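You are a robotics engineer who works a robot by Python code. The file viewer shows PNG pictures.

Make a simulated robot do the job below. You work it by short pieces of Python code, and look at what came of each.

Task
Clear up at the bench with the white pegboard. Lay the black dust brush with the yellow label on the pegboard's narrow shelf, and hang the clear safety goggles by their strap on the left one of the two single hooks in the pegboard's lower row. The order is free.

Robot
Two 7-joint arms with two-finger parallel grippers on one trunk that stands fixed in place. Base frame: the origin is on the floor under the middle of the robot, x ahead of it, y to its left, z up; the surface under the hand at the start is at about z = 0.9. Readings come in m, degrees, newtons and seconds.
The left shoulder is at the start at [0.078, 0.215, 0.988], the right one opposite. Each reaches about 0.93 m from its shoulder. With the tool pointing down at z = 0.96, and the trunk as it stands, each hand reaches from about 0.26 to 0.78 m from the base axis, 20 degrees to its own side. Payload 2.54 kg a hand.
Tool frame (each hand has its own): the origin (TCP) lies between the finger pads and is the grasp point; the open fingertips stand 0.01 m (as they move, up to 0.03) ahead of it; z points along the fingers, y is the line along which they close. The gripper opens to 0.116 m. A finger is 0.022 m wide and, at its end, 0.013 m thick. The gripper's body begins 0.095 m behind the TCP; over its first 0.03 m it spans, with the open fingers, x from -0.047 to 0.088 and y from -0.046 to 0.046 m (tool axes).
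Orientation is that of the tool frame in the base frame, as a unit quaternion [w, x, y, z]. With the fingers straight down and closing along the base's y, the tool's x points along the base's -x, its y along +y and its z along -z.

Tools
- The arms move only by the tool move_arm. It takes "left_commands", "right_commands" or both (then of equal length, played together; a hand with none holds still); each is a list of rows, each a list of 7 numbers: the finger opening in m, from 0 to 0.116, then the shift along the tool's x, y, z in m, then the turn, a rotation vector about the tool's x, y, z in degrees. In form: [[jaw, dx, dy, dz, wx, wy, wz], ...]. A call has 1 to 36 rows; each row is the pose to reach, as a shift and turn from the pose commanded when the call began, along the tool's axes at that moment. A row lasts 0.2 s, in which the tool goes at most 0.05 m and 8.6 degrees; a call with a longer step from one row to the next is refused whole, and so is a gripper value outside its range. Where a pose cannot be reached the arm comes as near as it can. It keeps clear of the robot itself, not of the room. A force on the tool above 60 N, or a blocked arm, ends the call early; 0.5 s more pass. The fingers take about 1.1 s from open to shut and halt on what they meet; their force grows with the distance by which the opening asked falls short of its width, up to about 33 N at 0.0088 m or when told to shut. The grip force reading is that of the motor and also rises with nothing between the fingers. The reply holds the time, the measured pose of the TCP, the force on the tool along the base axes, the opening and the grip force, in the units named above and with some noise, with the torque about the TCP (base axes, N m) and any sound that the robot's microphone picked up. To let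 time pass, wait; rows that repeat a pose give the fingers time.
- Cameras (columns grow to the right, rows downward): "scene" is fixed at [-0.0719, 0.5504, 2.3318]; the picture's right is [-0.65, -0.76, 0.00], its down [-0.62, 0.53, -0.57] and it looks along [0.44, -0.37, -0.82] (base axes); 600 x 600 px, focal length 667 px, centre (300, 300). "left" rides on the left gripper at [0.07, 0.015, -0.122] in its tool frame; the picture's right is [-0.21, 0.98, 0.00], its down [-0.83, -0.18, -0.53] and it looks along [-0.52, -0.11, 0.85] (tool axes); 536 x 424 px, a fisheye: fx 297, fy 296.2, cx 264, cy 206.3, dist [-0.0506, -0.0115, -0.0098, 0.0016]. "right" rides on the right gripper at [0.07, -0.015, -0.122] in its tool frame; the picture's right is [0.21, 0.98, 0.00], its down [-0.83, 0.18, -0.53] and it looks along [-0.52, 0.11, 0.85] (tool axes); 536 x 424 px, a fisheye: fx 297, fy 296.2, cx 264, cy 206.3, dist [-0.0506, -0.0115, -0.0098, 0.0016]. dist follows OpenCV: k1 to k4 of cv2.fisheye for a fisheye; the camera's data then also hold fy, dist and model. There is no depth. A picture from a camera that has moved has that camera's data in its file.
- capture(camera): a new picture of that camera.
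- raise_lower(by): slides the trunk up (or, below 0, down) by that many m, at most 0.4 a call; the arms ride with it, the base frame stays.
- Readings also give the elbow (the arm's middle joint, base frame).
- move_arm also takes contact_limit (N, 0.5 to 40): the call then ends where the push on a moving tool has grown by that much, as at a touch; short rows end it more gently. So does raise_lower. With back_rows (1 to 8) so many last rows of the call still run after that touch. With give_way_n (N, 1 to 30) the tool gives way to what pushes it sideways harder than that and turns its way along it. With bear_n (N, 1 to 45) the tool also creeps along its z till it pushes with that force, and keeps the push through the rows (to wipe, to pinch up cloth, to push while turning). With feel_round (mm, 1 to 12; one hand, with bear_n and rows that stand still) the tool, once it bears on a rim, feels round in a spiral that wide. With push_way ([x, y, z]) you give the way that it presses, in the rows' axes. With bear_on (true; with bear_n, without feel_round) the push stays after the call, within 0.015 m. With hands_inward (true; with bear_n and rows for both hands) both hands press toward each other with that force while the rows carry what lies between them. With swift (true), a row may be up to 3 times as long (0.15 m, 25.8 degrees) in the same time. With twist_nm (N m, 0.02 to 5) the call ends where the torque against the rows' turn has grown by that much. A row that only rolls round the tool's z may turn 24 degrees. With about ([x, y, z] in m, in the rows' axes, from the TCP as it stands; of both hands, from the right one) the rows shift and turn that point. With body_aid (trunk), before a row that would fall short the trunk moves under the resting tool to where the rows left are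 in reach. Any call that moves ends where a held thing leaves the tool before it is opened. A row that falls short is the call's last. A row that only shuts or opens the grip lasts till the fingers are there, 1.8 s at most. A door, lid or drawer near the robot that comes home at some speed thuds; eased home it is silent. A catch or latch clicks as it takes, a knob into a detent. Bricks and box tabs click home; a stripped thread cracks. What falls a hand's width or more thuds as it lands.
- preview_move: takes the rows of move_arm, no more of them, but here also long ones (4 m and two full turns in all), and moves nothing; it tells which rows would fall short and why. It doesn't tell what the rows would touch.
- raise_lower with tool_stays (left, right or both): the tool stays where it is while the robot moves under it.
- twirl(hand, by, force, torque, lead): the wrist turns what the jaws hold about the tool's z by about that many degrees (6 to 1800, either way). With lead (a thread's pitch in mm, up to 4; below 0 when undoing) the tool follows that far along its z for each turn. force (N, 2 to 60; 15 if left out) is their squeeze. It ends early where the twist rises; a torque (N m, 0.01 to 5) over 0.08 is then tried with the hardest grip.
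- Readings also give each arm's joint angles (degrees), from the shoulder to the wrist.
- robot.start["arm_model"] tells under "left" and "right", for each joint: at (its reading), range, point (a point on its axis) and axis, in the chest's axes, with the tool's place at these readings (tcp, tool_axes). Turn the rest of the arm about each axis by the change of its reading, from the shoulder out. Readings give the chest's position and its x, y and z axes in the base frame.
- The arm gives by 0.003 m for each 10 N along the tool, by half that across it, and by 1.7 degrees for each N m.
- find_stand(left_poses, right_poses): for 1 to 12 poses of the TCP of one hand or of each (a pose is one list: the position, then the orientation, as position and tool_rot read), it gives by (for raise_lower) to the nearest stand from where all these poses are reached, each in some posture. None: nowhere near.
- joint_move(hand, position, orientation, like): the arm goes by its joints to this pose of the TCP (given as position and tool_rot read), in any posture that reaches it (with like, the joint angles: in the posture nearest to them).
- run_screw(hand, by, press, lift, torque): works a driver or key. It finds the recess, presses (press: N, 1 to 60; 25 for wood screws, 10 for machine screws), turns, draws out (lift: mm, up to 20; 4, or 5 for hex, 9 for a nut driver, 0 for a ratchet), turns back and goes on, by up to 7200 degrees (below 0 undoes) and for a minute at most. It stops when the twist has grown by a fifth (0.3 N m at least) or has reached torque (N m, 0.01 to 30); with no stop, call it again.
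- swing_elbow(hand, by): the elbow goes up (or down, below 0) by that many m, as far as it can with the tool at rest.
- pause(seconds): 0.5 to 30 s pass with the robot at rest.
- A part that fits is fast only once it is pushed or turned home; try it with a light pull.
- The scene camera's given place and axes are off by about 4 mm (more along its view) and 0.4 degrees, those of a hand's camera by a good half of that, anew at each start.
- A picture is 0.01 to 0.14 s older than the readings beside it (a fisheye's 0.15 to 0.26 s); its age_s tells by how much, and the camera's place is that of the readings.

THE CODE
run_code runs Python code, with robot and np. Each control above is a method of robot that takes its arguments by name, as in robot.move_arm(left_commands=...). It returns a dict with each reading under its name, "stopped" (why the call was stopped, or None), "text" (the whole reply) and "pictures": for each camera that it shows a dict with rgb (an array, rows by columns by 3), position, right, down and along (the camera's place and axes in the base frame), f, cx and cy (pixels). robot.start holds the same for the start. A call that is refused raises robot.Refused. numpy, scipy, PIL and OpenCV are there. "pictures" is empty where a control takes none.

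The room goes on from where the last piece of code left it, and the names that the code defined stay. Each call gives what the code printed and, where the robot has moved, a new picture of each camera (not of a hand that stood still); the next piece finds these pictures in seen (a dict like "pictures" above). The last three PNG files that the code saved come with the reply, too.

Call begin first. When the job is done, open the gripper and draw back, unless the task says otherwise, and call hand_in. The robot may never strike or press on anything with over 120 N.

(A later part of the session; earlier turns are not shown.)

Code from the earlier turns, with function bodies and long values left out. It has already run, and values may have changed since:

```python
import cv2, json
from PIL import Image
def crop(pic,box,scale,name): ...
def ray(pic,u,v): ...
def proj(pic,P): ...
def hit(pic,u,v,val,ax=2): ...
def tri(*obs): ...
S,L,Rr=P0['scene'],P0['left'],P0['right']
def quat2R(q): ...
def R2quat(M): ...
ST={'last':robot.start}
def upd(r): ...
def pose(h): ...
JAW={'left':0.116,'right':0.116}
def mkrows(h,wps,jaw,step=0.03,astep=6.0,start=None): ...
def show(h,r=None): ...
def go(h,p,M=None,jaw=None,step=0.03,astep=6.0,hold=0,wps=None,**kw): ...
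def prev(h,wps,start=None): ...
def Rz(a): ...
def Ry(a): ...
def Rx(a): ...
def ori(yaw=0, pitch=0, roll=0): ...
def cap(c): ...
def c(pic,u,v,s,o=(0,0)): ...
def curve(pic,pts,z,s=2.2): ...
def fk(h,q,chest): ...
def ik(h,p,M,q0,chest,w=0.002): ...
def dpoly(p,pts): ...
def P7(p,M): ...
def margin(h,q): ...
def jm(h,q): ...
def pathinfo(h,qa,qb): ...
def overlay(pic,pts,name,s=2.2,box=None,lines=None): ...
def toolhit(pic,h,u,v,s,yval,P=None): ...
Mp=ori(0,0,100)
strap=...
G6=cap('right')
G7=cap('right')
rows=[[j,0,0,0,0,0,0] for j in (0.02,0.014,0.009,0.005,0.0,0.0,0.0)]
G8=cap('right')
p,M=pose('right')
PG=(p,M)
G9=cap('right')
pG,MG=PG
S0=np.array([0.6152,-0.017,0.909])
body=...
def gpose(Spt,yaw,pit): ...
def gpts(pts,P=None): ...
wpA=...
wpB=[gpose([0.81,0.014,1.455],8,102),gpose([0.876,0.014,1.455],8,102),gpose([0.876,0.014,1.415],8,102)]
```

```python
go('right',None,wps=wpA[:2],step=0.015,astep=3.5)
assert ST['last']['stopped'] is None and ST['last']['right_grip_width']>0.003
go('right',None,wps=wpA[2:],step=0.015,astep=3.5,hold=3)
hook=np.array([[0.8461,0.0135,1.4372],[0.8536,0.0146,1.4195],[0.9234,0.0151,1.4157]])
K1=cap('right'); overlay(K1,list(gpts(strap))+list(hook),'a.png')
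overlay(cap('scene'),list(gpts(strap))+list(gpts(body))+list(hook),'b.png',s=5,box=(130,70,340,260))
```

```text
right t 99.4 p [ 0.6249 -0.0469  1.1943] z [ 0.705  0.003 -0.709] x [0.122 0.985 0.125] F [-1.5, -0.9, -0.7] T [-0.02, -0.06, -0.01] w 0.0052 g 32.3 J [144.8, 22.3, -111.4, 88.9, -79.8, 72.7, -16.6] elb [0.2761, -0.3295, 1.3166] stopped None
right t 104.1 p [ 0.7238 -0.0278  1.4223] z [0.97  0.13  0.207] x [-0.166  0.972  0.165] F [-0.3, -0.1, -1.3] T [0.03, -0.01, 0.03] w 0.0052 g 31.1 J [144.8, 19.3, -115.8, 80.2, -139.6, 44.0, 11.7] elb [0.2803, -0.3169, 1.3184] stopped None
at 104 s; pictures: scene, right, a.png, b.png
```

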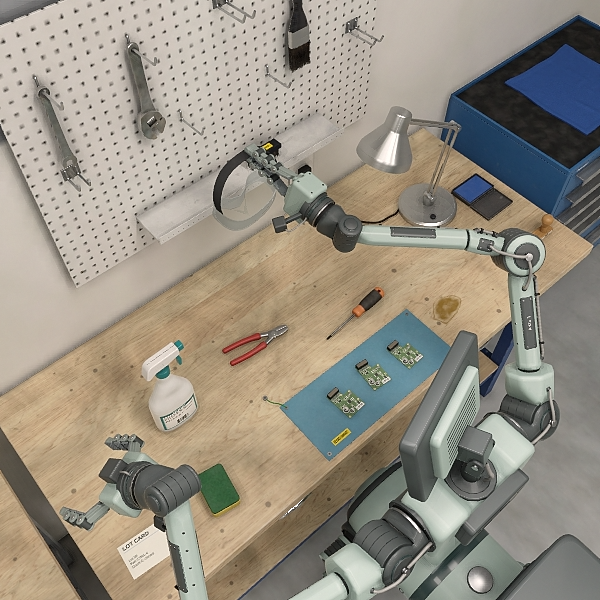

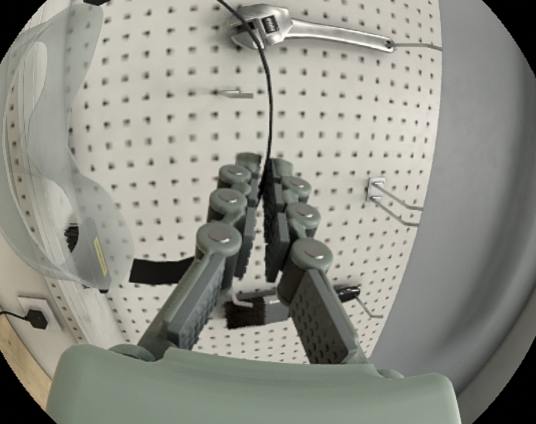

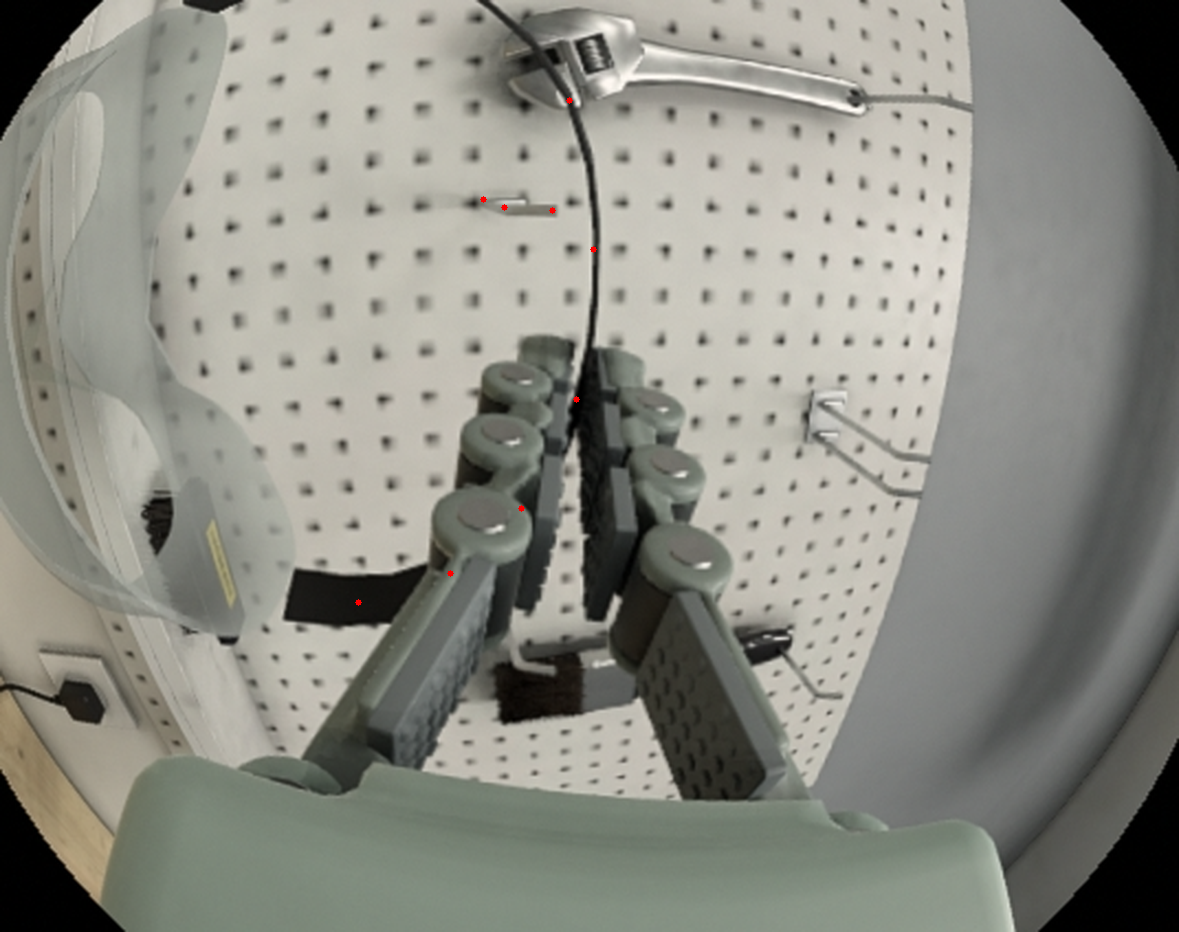

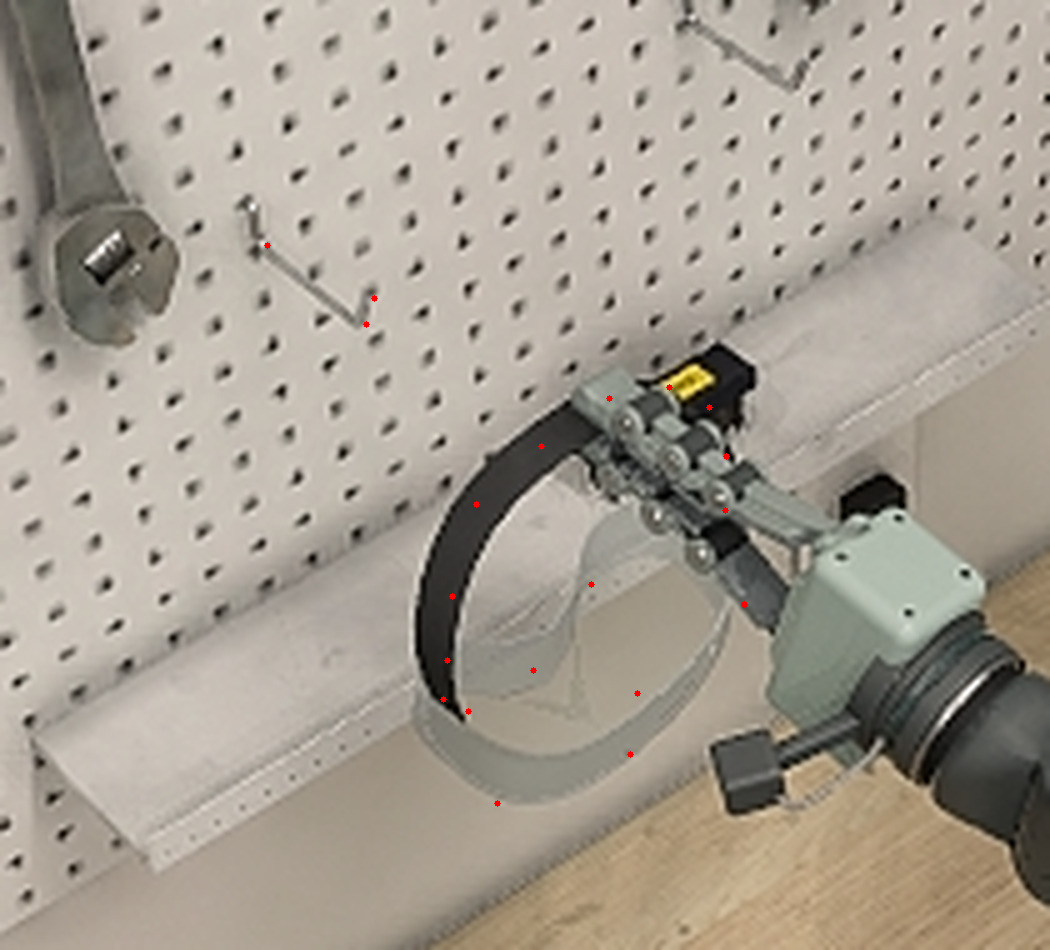

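```python
go('right',None,wps=[gpose([0.815,0.014,1.456],8,101)],step=0.012,hold=3,contact_limit=6)
K2=cap('right'); overlay(K2,list(gpts(strap))+list(hook),'a.png')
overlay(cap('scene'),list(gpts(strap))+list(gpts(body))+list(hook),'b.png',s=5,box=(130,70,340,260))
print(gpts([S0]))
```

```text
right t 108.0 p [ 0.7971 -0.018   1.4507] z [0.973 0.134 0.186] x [-0.167  0.971  0.173] F [0.0, 0.4, -1.1] T [-0.02, -0.01, 0.01] w 0.0052 g 31.7 J [138.5, 9.2, -116.6, 55.4, -128.4, 32.9, -1.4] elb [0.3163, -0.251, 1.3044] stopped None
[[0.8145 0.014  1.4566]]
at 108 s; pictures: scene, right, a.png, b.png
```

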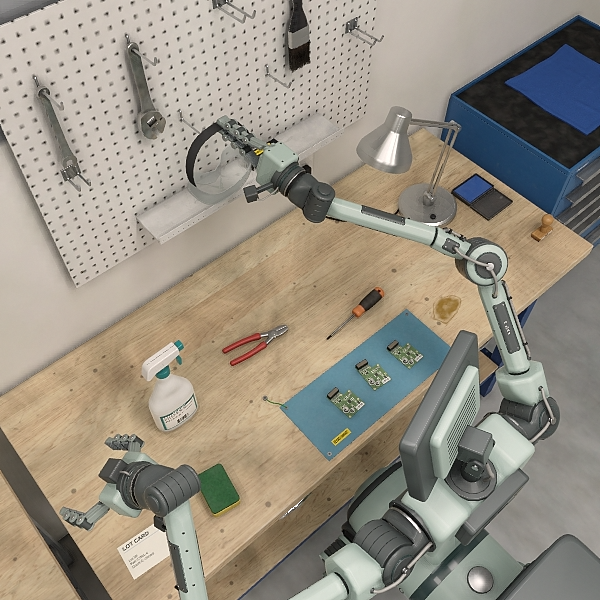

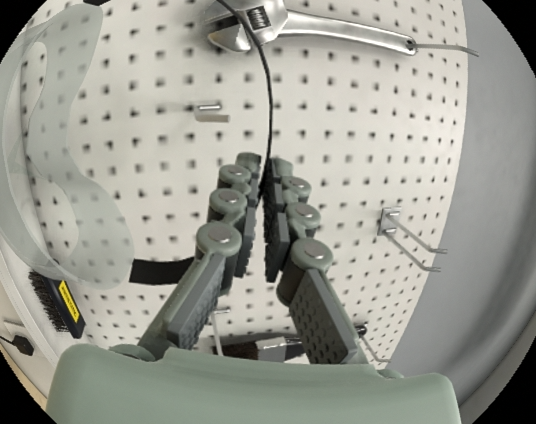

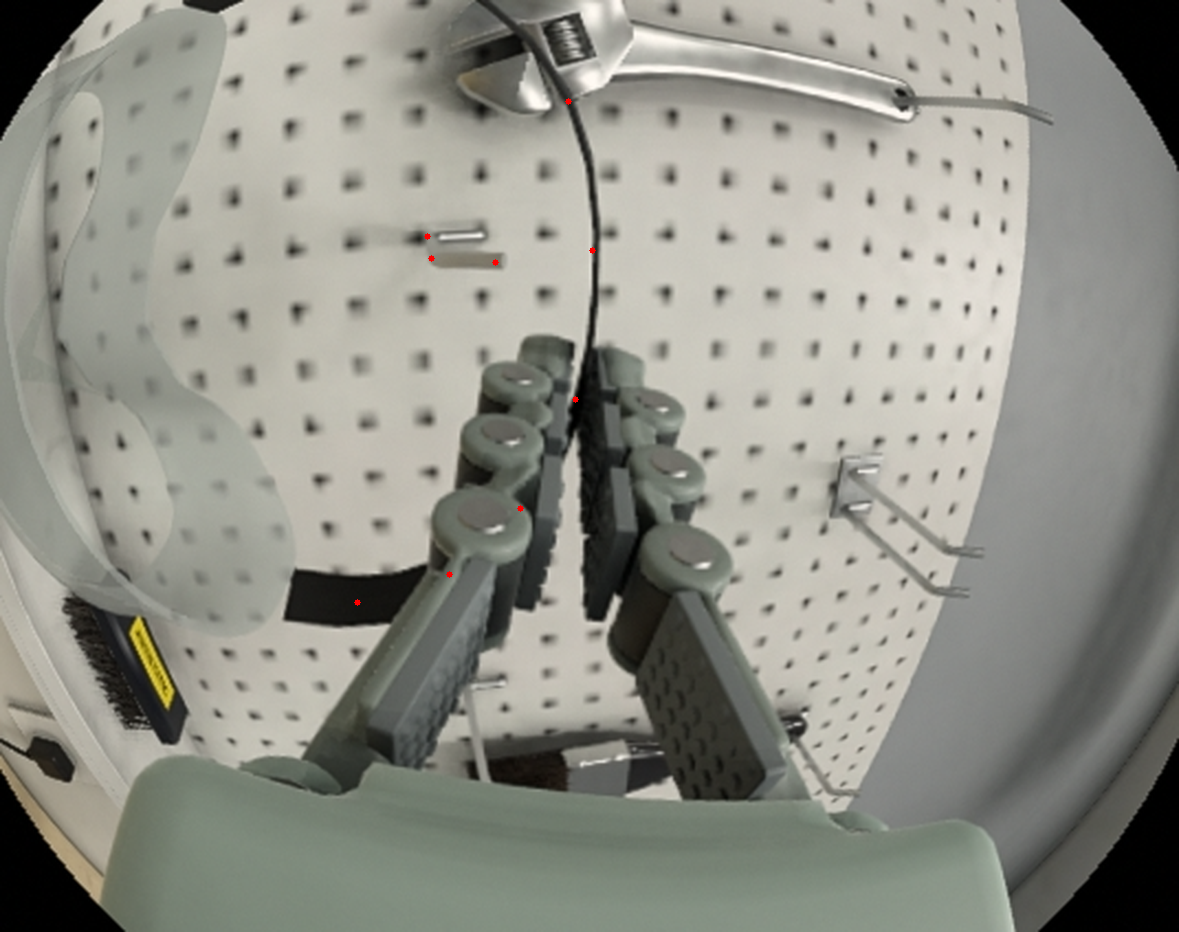

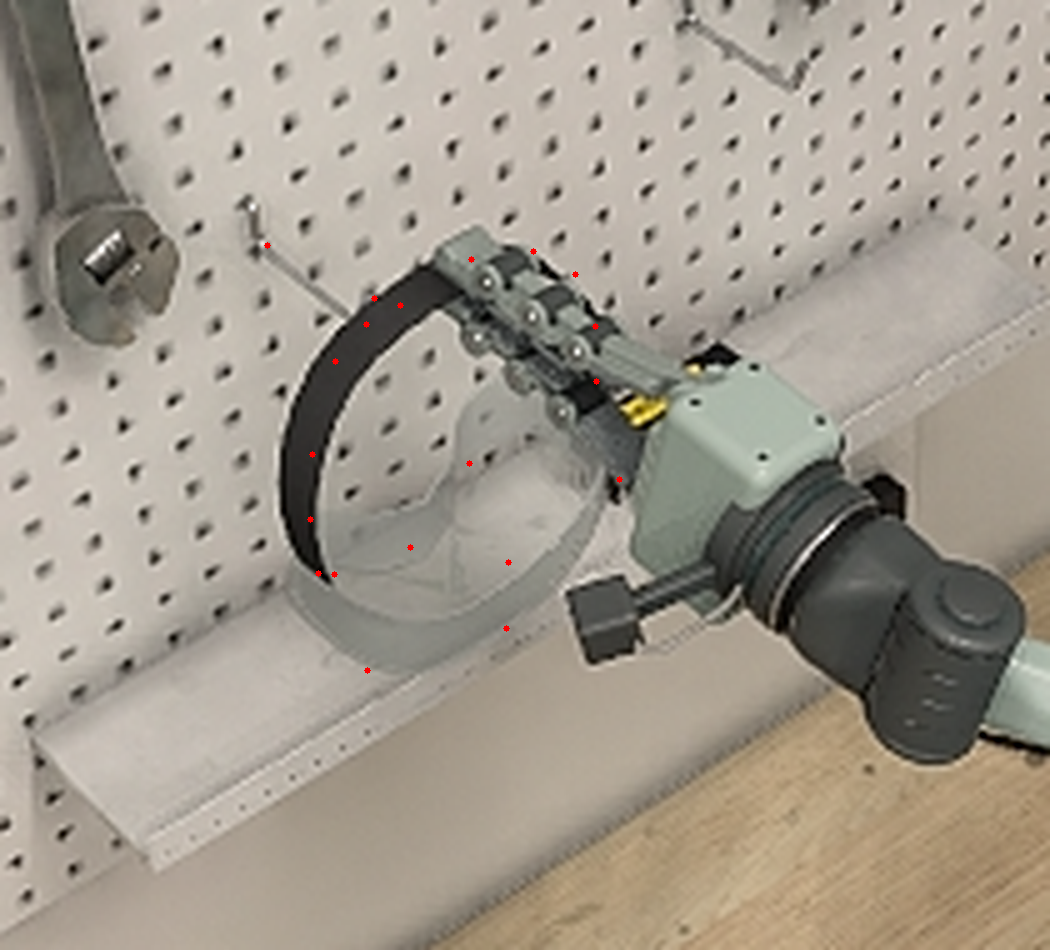

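```python
go('right',None,wps=[gpose([0.875,0.014,1.455],8,101)],step=0.005,hold=3,contact_limit=3.5)
K3=cap('right'); overlay(K3,list(gpts(strap))+list(hook),'a.png')
overlay(cap('scene'),list(hook),'b.png',s=6,box=(130,70,300,230))
print(gpts([S0]))
```

```text
right t 111.4 p [ 0.8582 -0.0186  1.4507] z [0.973 0.136 0.187] x [-0.167  0.973  0.162] F [-0.2, -0.3, -0.8] T [-0.02, 0.02, -0.03] w 0.0052 g 31.9 J [129.1, -0.8, -114.1, 29.7, -113.9, 24.5, -22.9] elb [0.3536, -0.1911, 1.2617] stopped None
[[0.8756 0.0135 1.4562]]
at 111 s; pictures: scene, right, a.png, b.png
```

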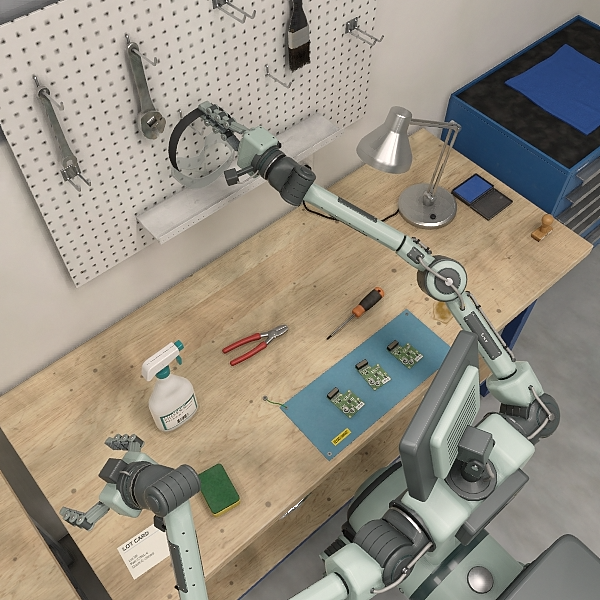

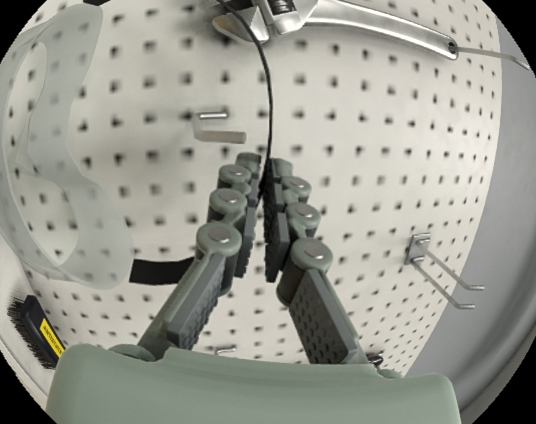

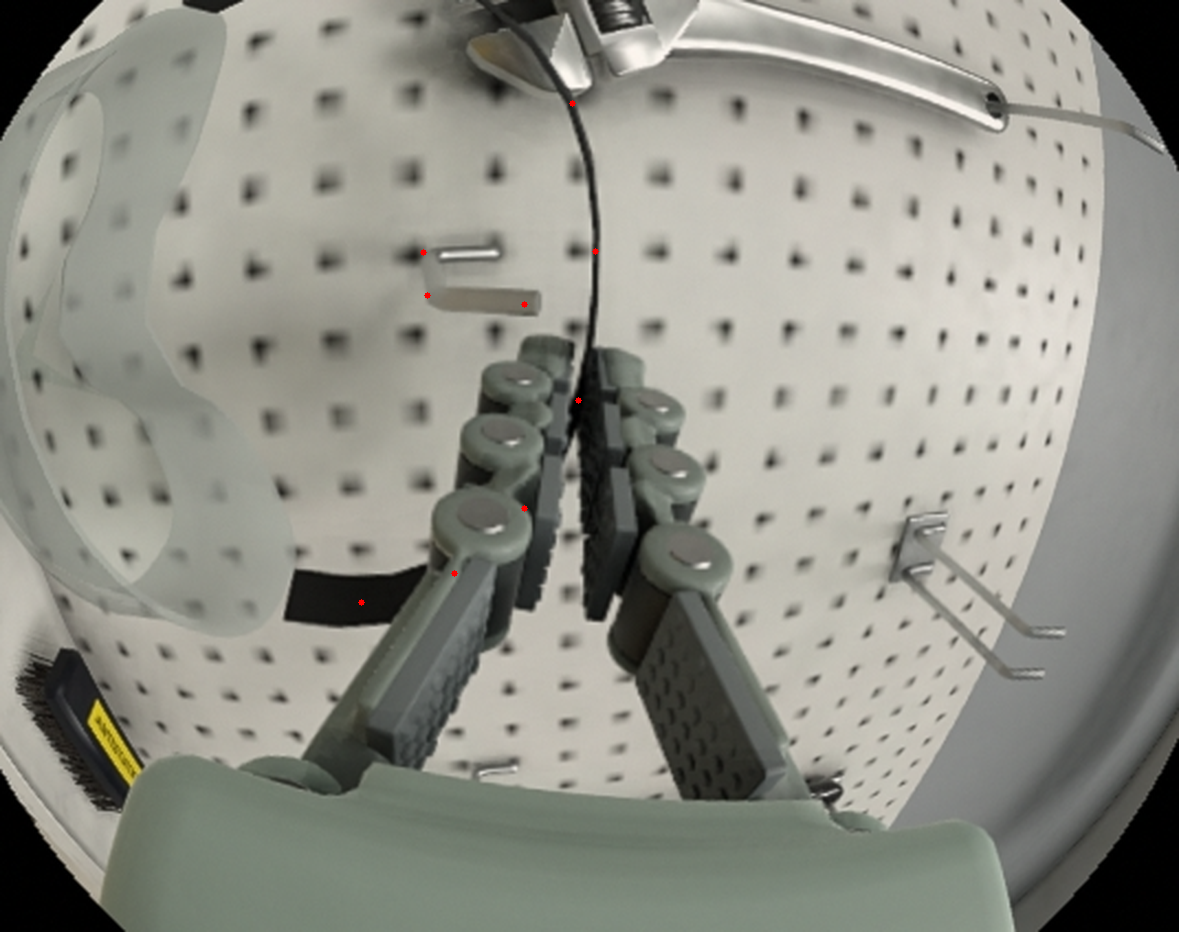

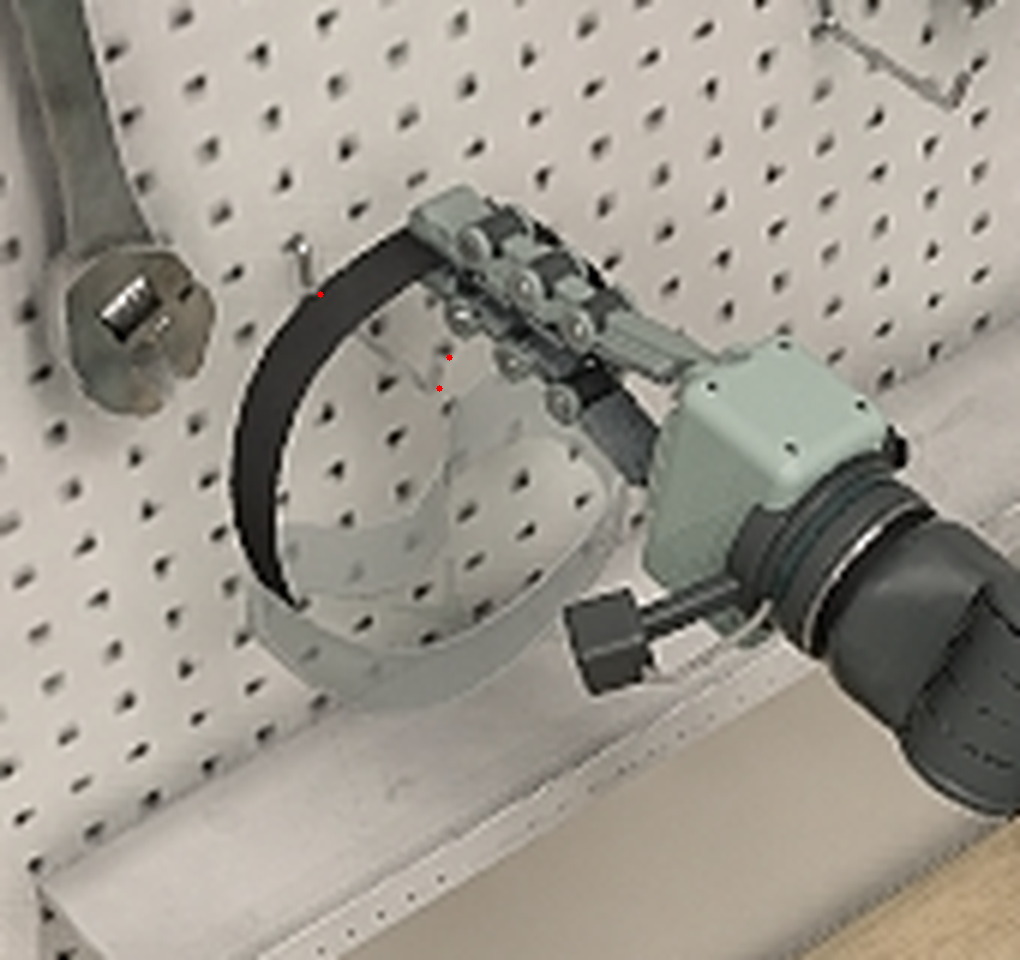

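```python
go('right',None,wps=[gpose([0.877,0.0135,1.432],8,101)],step=0.004,hold=2,contact_limit=2.5)
print(gpts([S0]))
if ST['last']['stopped'] is None:
    go('right',None,wps=[gpose([0.877,0.0135,1.414],8,101)],step=0.001,contact_limit=2.0)
upd(robot.pause(seconds=0.8)); show('right'); print(gpts([S0]))
K4=cap('right'); overlay(K4,list(hook),'a.png')
overlay(cap('scene'),[],'b.png',s=6,box=(130,70,300,230))
```

```text
right t 113.7 p [ 0.8589 -0.0195  1.4263] z [0.974 0.132 0.186] x [-0.165  0.971  0.175] F [0.1, 0.1, -1.0] T [-0.01, 0.03, 0.01] w 0.0052 g 31.6 J [129.5, 2.1, -116.4, 37.6, -124.5, 25.3, -9.1] elb [0.3537, -0.2103, 1.2663] stopped None
[[0.8764 0.0125 1.4322]]
right t 115.6 p [ 0.8597 -0.0177  1.4209] z [0.973 0.133 0.189] x [-0.166  0.972  0.169] F [0.1, 0.8, 0.1] T [-0.01, 0.0, -0.01] w 0.0052 g 31.7 J [129.5, 2.7, -116.7, 39.2, -127.3, 25.6, -6.2] elb [0.3553, -0.2133, 1.2649] stopped stopped in row 7 (right hand): the force on the tool changed by as much as was asked; the commanded pose now lies on the row's line, as far along as the tool got
right t 116.4 p [ 0.8597 -0.0177  1.4209] z [0.973 0.133 0.189] x [-0.166  0.972  0.169] F [-0.9, 0.1, -0.8] T [0.01, 0.02, 0.02] w 0.0052 g 31.7 J [129.5, 2.7, -116.7, 39.2, -127.3, 25.6, -6.2] elb [0.3553, -0.2133, 1.2649] stopped None
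[[0.8771 0.0143 1.4267]]
at 116 s; pictures: scene, right, a.png, b.png
```

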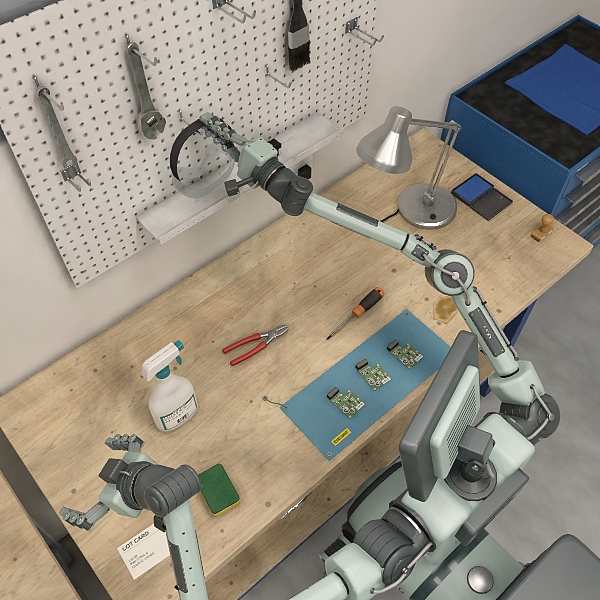

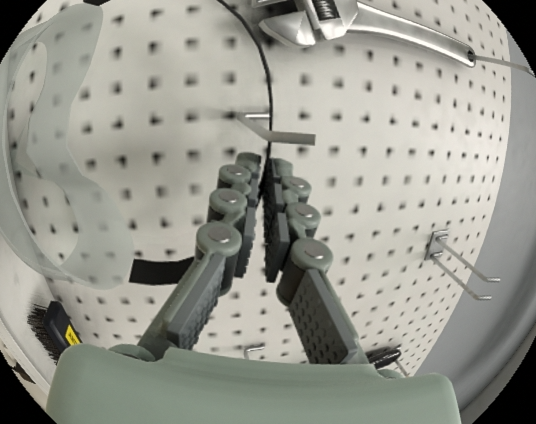

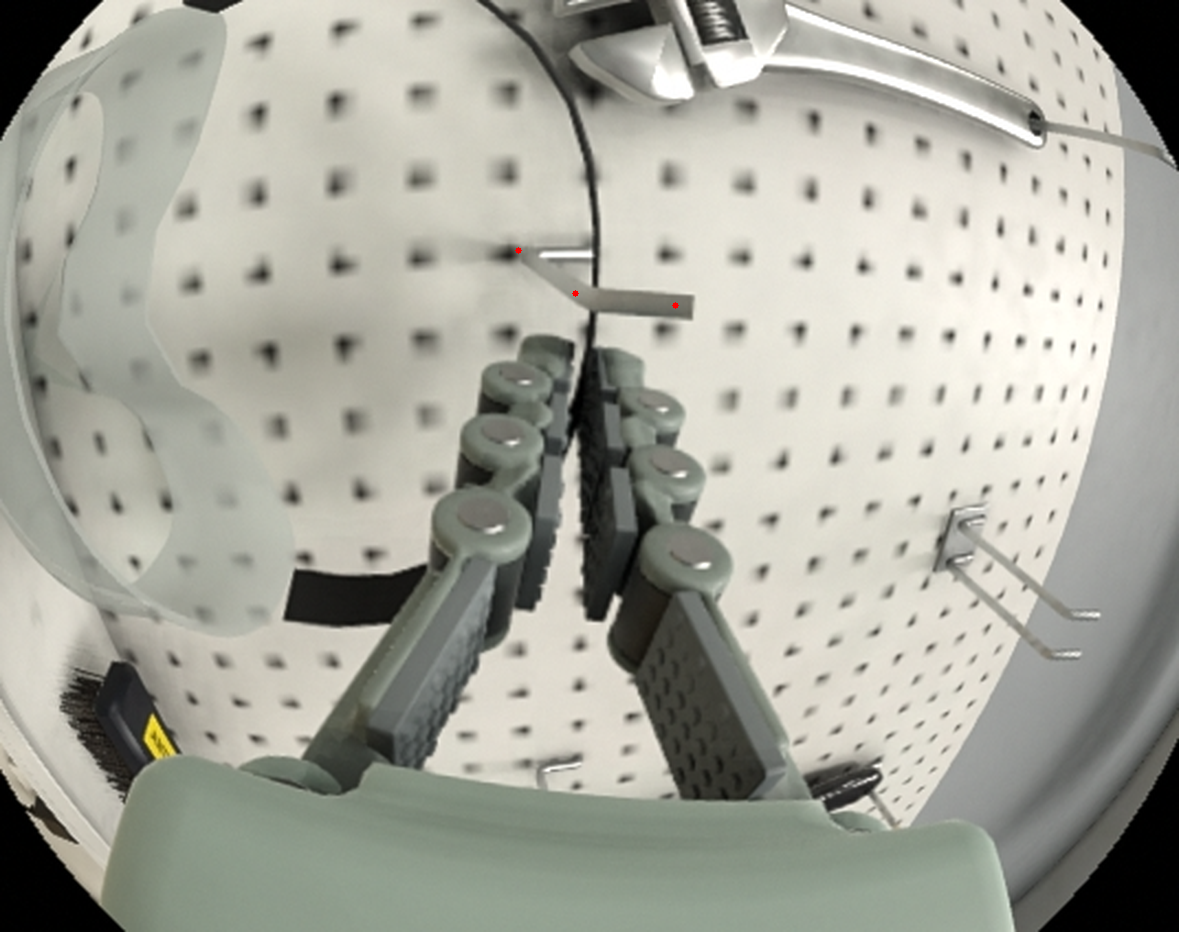

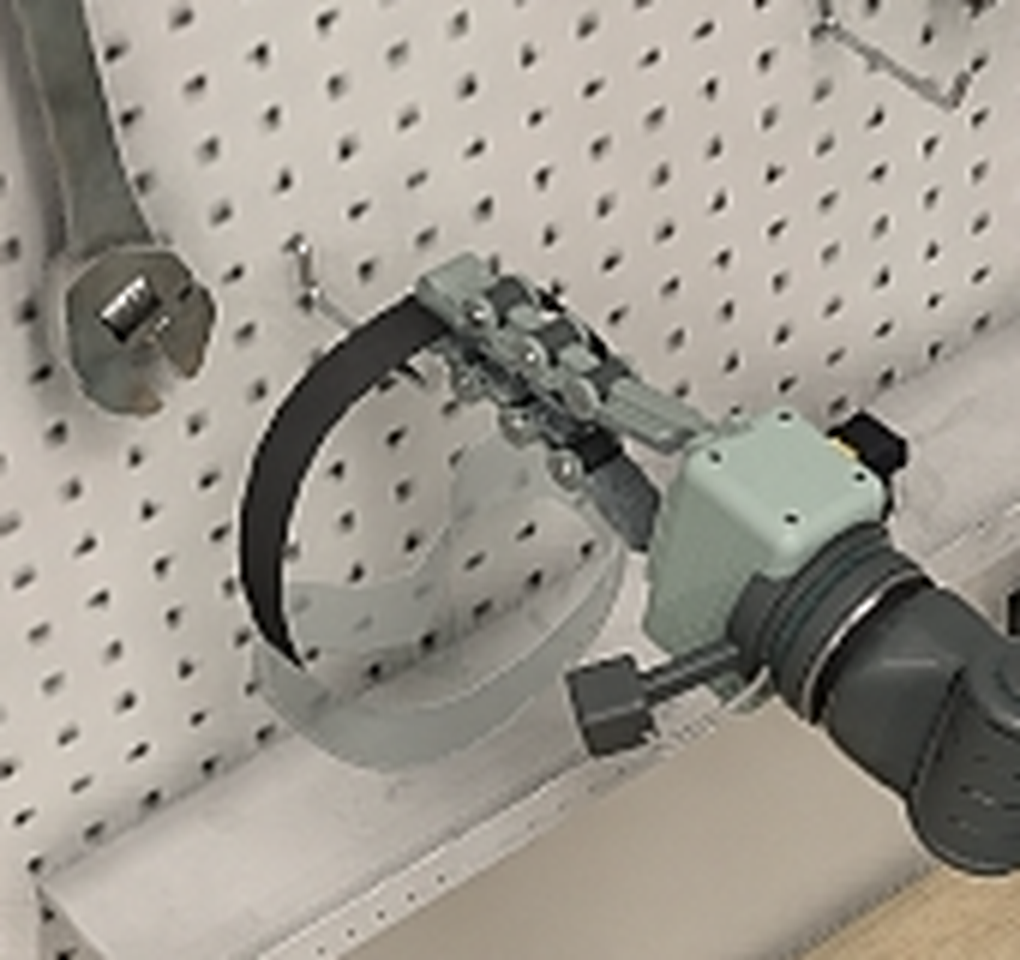

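```python
p,M=pose('right')
go('right',p+[0,0,-0.003],M,step=0.0007,contact_limit=2.5)
upd(robot.pause(seconds=0.8)); show('right'); print(gpts([S0]))
```

```text
right t 118.0 p [ 0.8594 -0.0176  1.4207] z [0.973 0.133 0.189] x [-0.166  0.972  0.169] F [0.0, 0.0, -0.3] T [0.01, 0.01, -0.01] w 0.0052 g 31.4 J [129.5, 2.8, -116.7, 39.4, -127.5, 25.7, -6.1] elb [0.3553, -0.2133, 1.2649] stopped stopped in row 5 (right hand): the force on the tool changed by as much as was asked; the commanded pose now lies on the row's line, as far along as the tool got
right t 118.8 p [ 0.8594 -0.0176  1.4208] z [0.973 0.133 0.189] x [-0.166  0.972  0.169] F [-0.6, 0.2, 1.0] T [0.01, 0.03, 0.01] w 0.0052 g 30.8 J [129.5, 2.8, -116.7, 39.4, -127.5, 25.6, -6.1] elb [0.3553, -0.2133, 1.2649] stopped None
[[0.8768 0.0144 1.4266]]
at 119 s; pictures: scene
```

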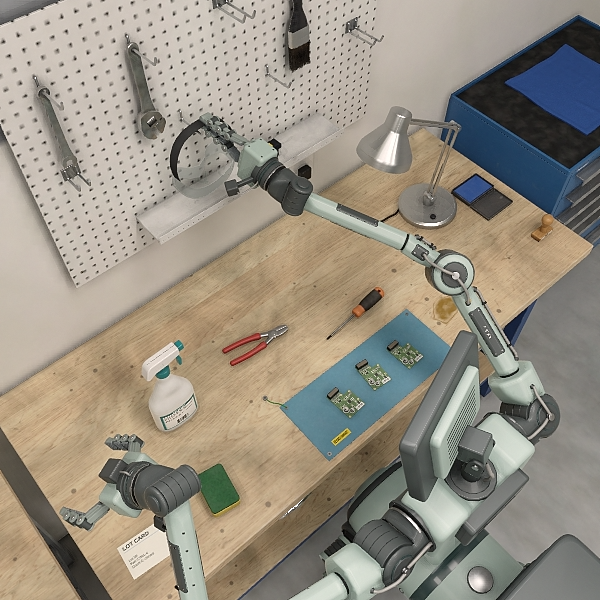

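```python
rows=[[j,0,0,0,0,0,0] for j in (0.004,0.007,0.010,0.014,0.019,0.025,0.032,0.032)]
JAW['right']=0.032
upd(robot.move_arm(right_commands=rows)); show('right')
upd(robot.pause(seconds=1.5)); show('right')
K5=cap('right'); overlay(K5,[],'a.png')
overlay(cap('scene'),[],'b.png',s=6,box=(130,70,300,230))
```

```text
right t 121.3 p [ 0.8597 -0.0165  1.4207] z [0.973 0.133 0.189] x [-0.166  0.972  0.169] F [-0.2, -0.4, 0.2] T [0.01, -0.01, 0.0] w 0.0316 g 0.1 J [129.4, 2.7, -116.6, 39.2, -127.3, 25.6, -6.3] elb [0.3549, -0.2118, 1.2645] stopped None
right t 122.8 p [ 0.8597 -0.0165  1.4208] z [0.973 0.133 0.189] x [-0.166  0.972  0.169] F [0.0, -0.2, 0.0] T [-0.03, -0.01, 0.0] w 0.0316 g 0.0 J [129.4, 2.7, -116.6, 39.3, -127.3, 25.6, -6.3] elb [0.3549, -0.2118, 1.2645] stopped None
at 123 s; pictures: scene, right, a.png, b.png
```

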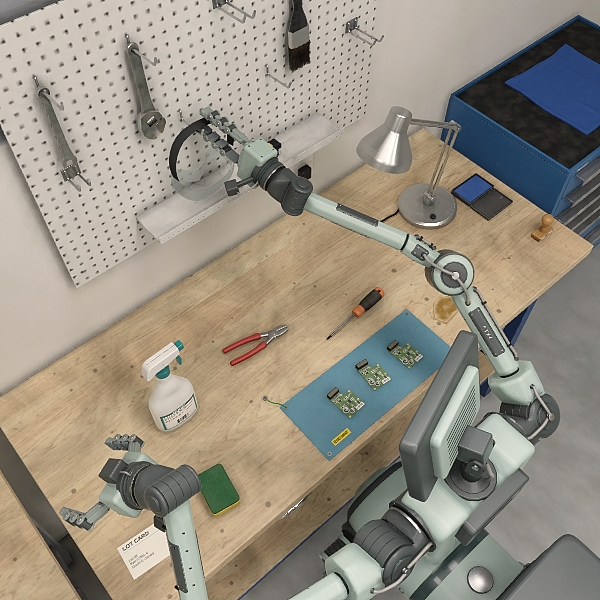

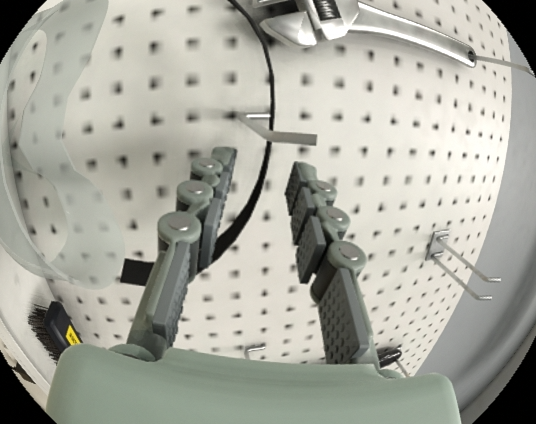

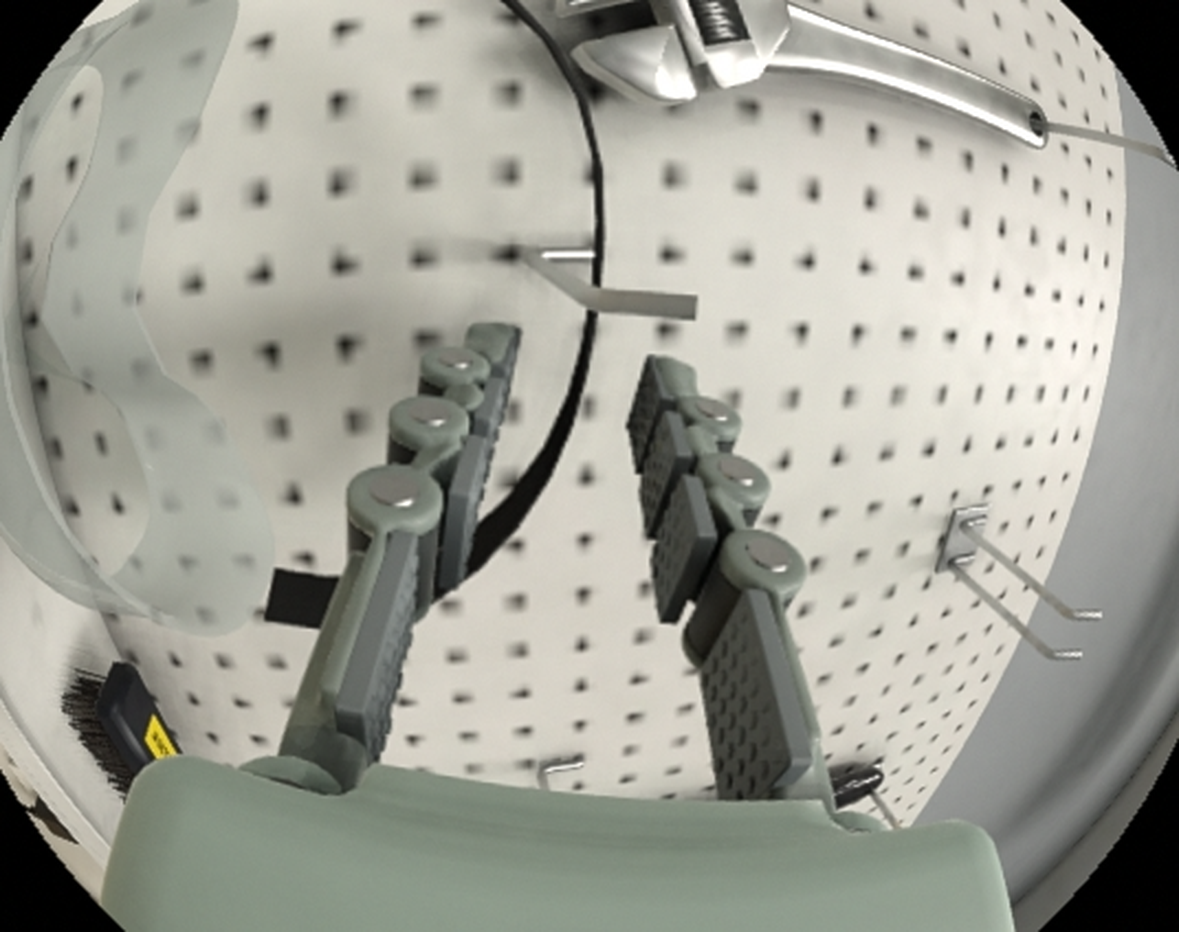

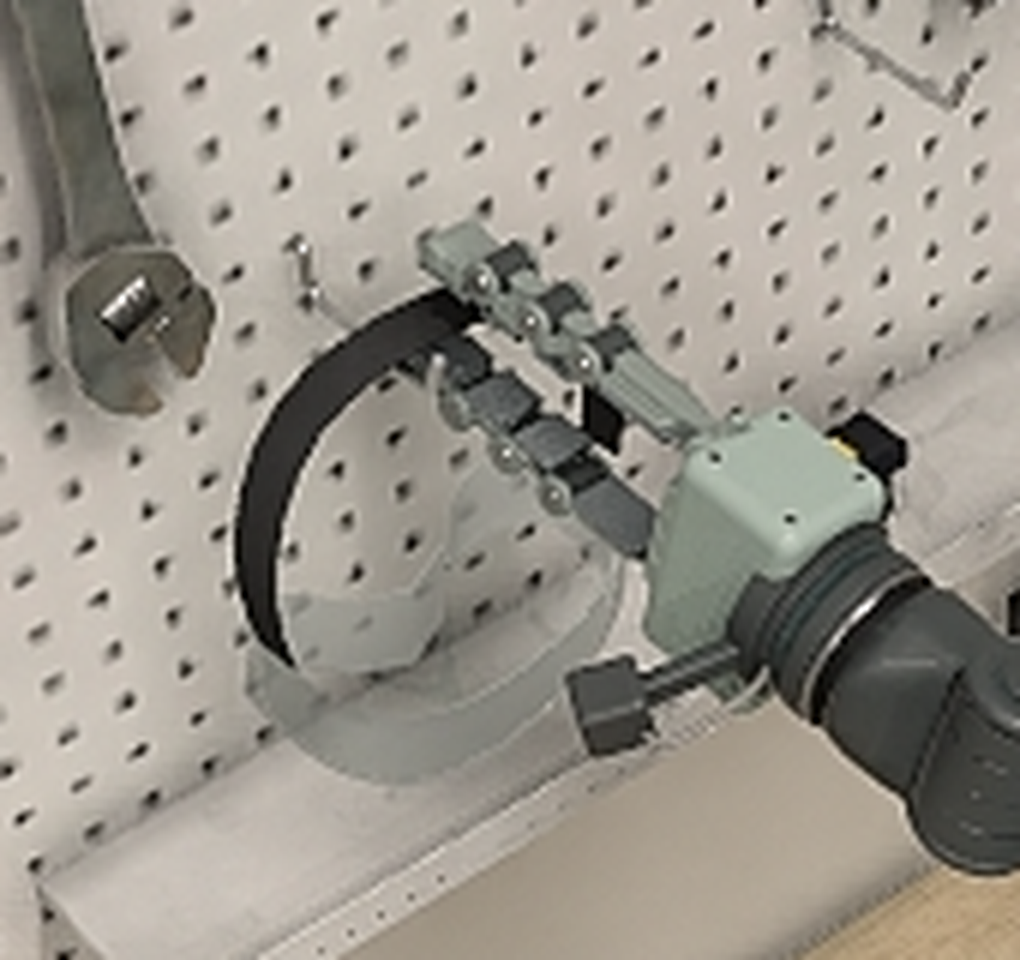

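```python
p,M=pose('right')
go('right',p-0.08*M[:,2],M,step=0.008,contact_limit=4)
assert ST['last']['stopped'] is None
wp=[([0.70,-0.06,1.37],ori(8,98,125)),([0.66,-0.10,1.34],ori(12,95,180))]
rr=prev('right',wp)
if 'every row' in rr['text']: go('right',None,wps=wp,jaw=0.116,hold=2)
upd(robot.pause(seconds=4))
F1=cap('right'); overlay(F1,[],'a.png')
SF=cap('scene'); overlay(SF,[],'b.png',s=5,box=(120,60,350,260))
d=np.abs(cv2.GaussianBlur(SF['rgb'].astype(np.float32),(0,0),1)-cv2.GaussianBlur(S['rgb'].astype(np.float32),(0,0),1)).max(2)
Image.fromarray(np.clip(d*4,0,255).astype(np.uint8)).resize((900,900)).save('c.png')
```

```text
right t 126.5 p [ 0.7821 -0.0292  1.4055] z [0.973 0.133 0.189] x [-0.166  0.972  0.169] F [0.7, -0.1, -0.8] T [0.0, -0.01, 0.05] w 0.0316 g 0.1 J [137.8, 16.0, -115.3, 69.8, -141.4, 38.5, 9.9] elb [0.3141, -0.2967, 1.2967] stopped None
6 every row is in reach
right t 130.1 p [ 0.6594 -0.0999  1.3396] z [0.975 0.206 0.087] x [-0.085 -0.019  0.996] F [0.0, 0.6, -0.6] T [0.03, 0.0, 0.0] w 0.1154 g 0.1 J [128.6, 43.2, -91.4, 105.6, -140.5, 55.1, 74.4] elb [0.2895, -0.4394, 1.2123] stopped None
at 134 s; pictures: scene, right, a.png, b.png, c.png
```

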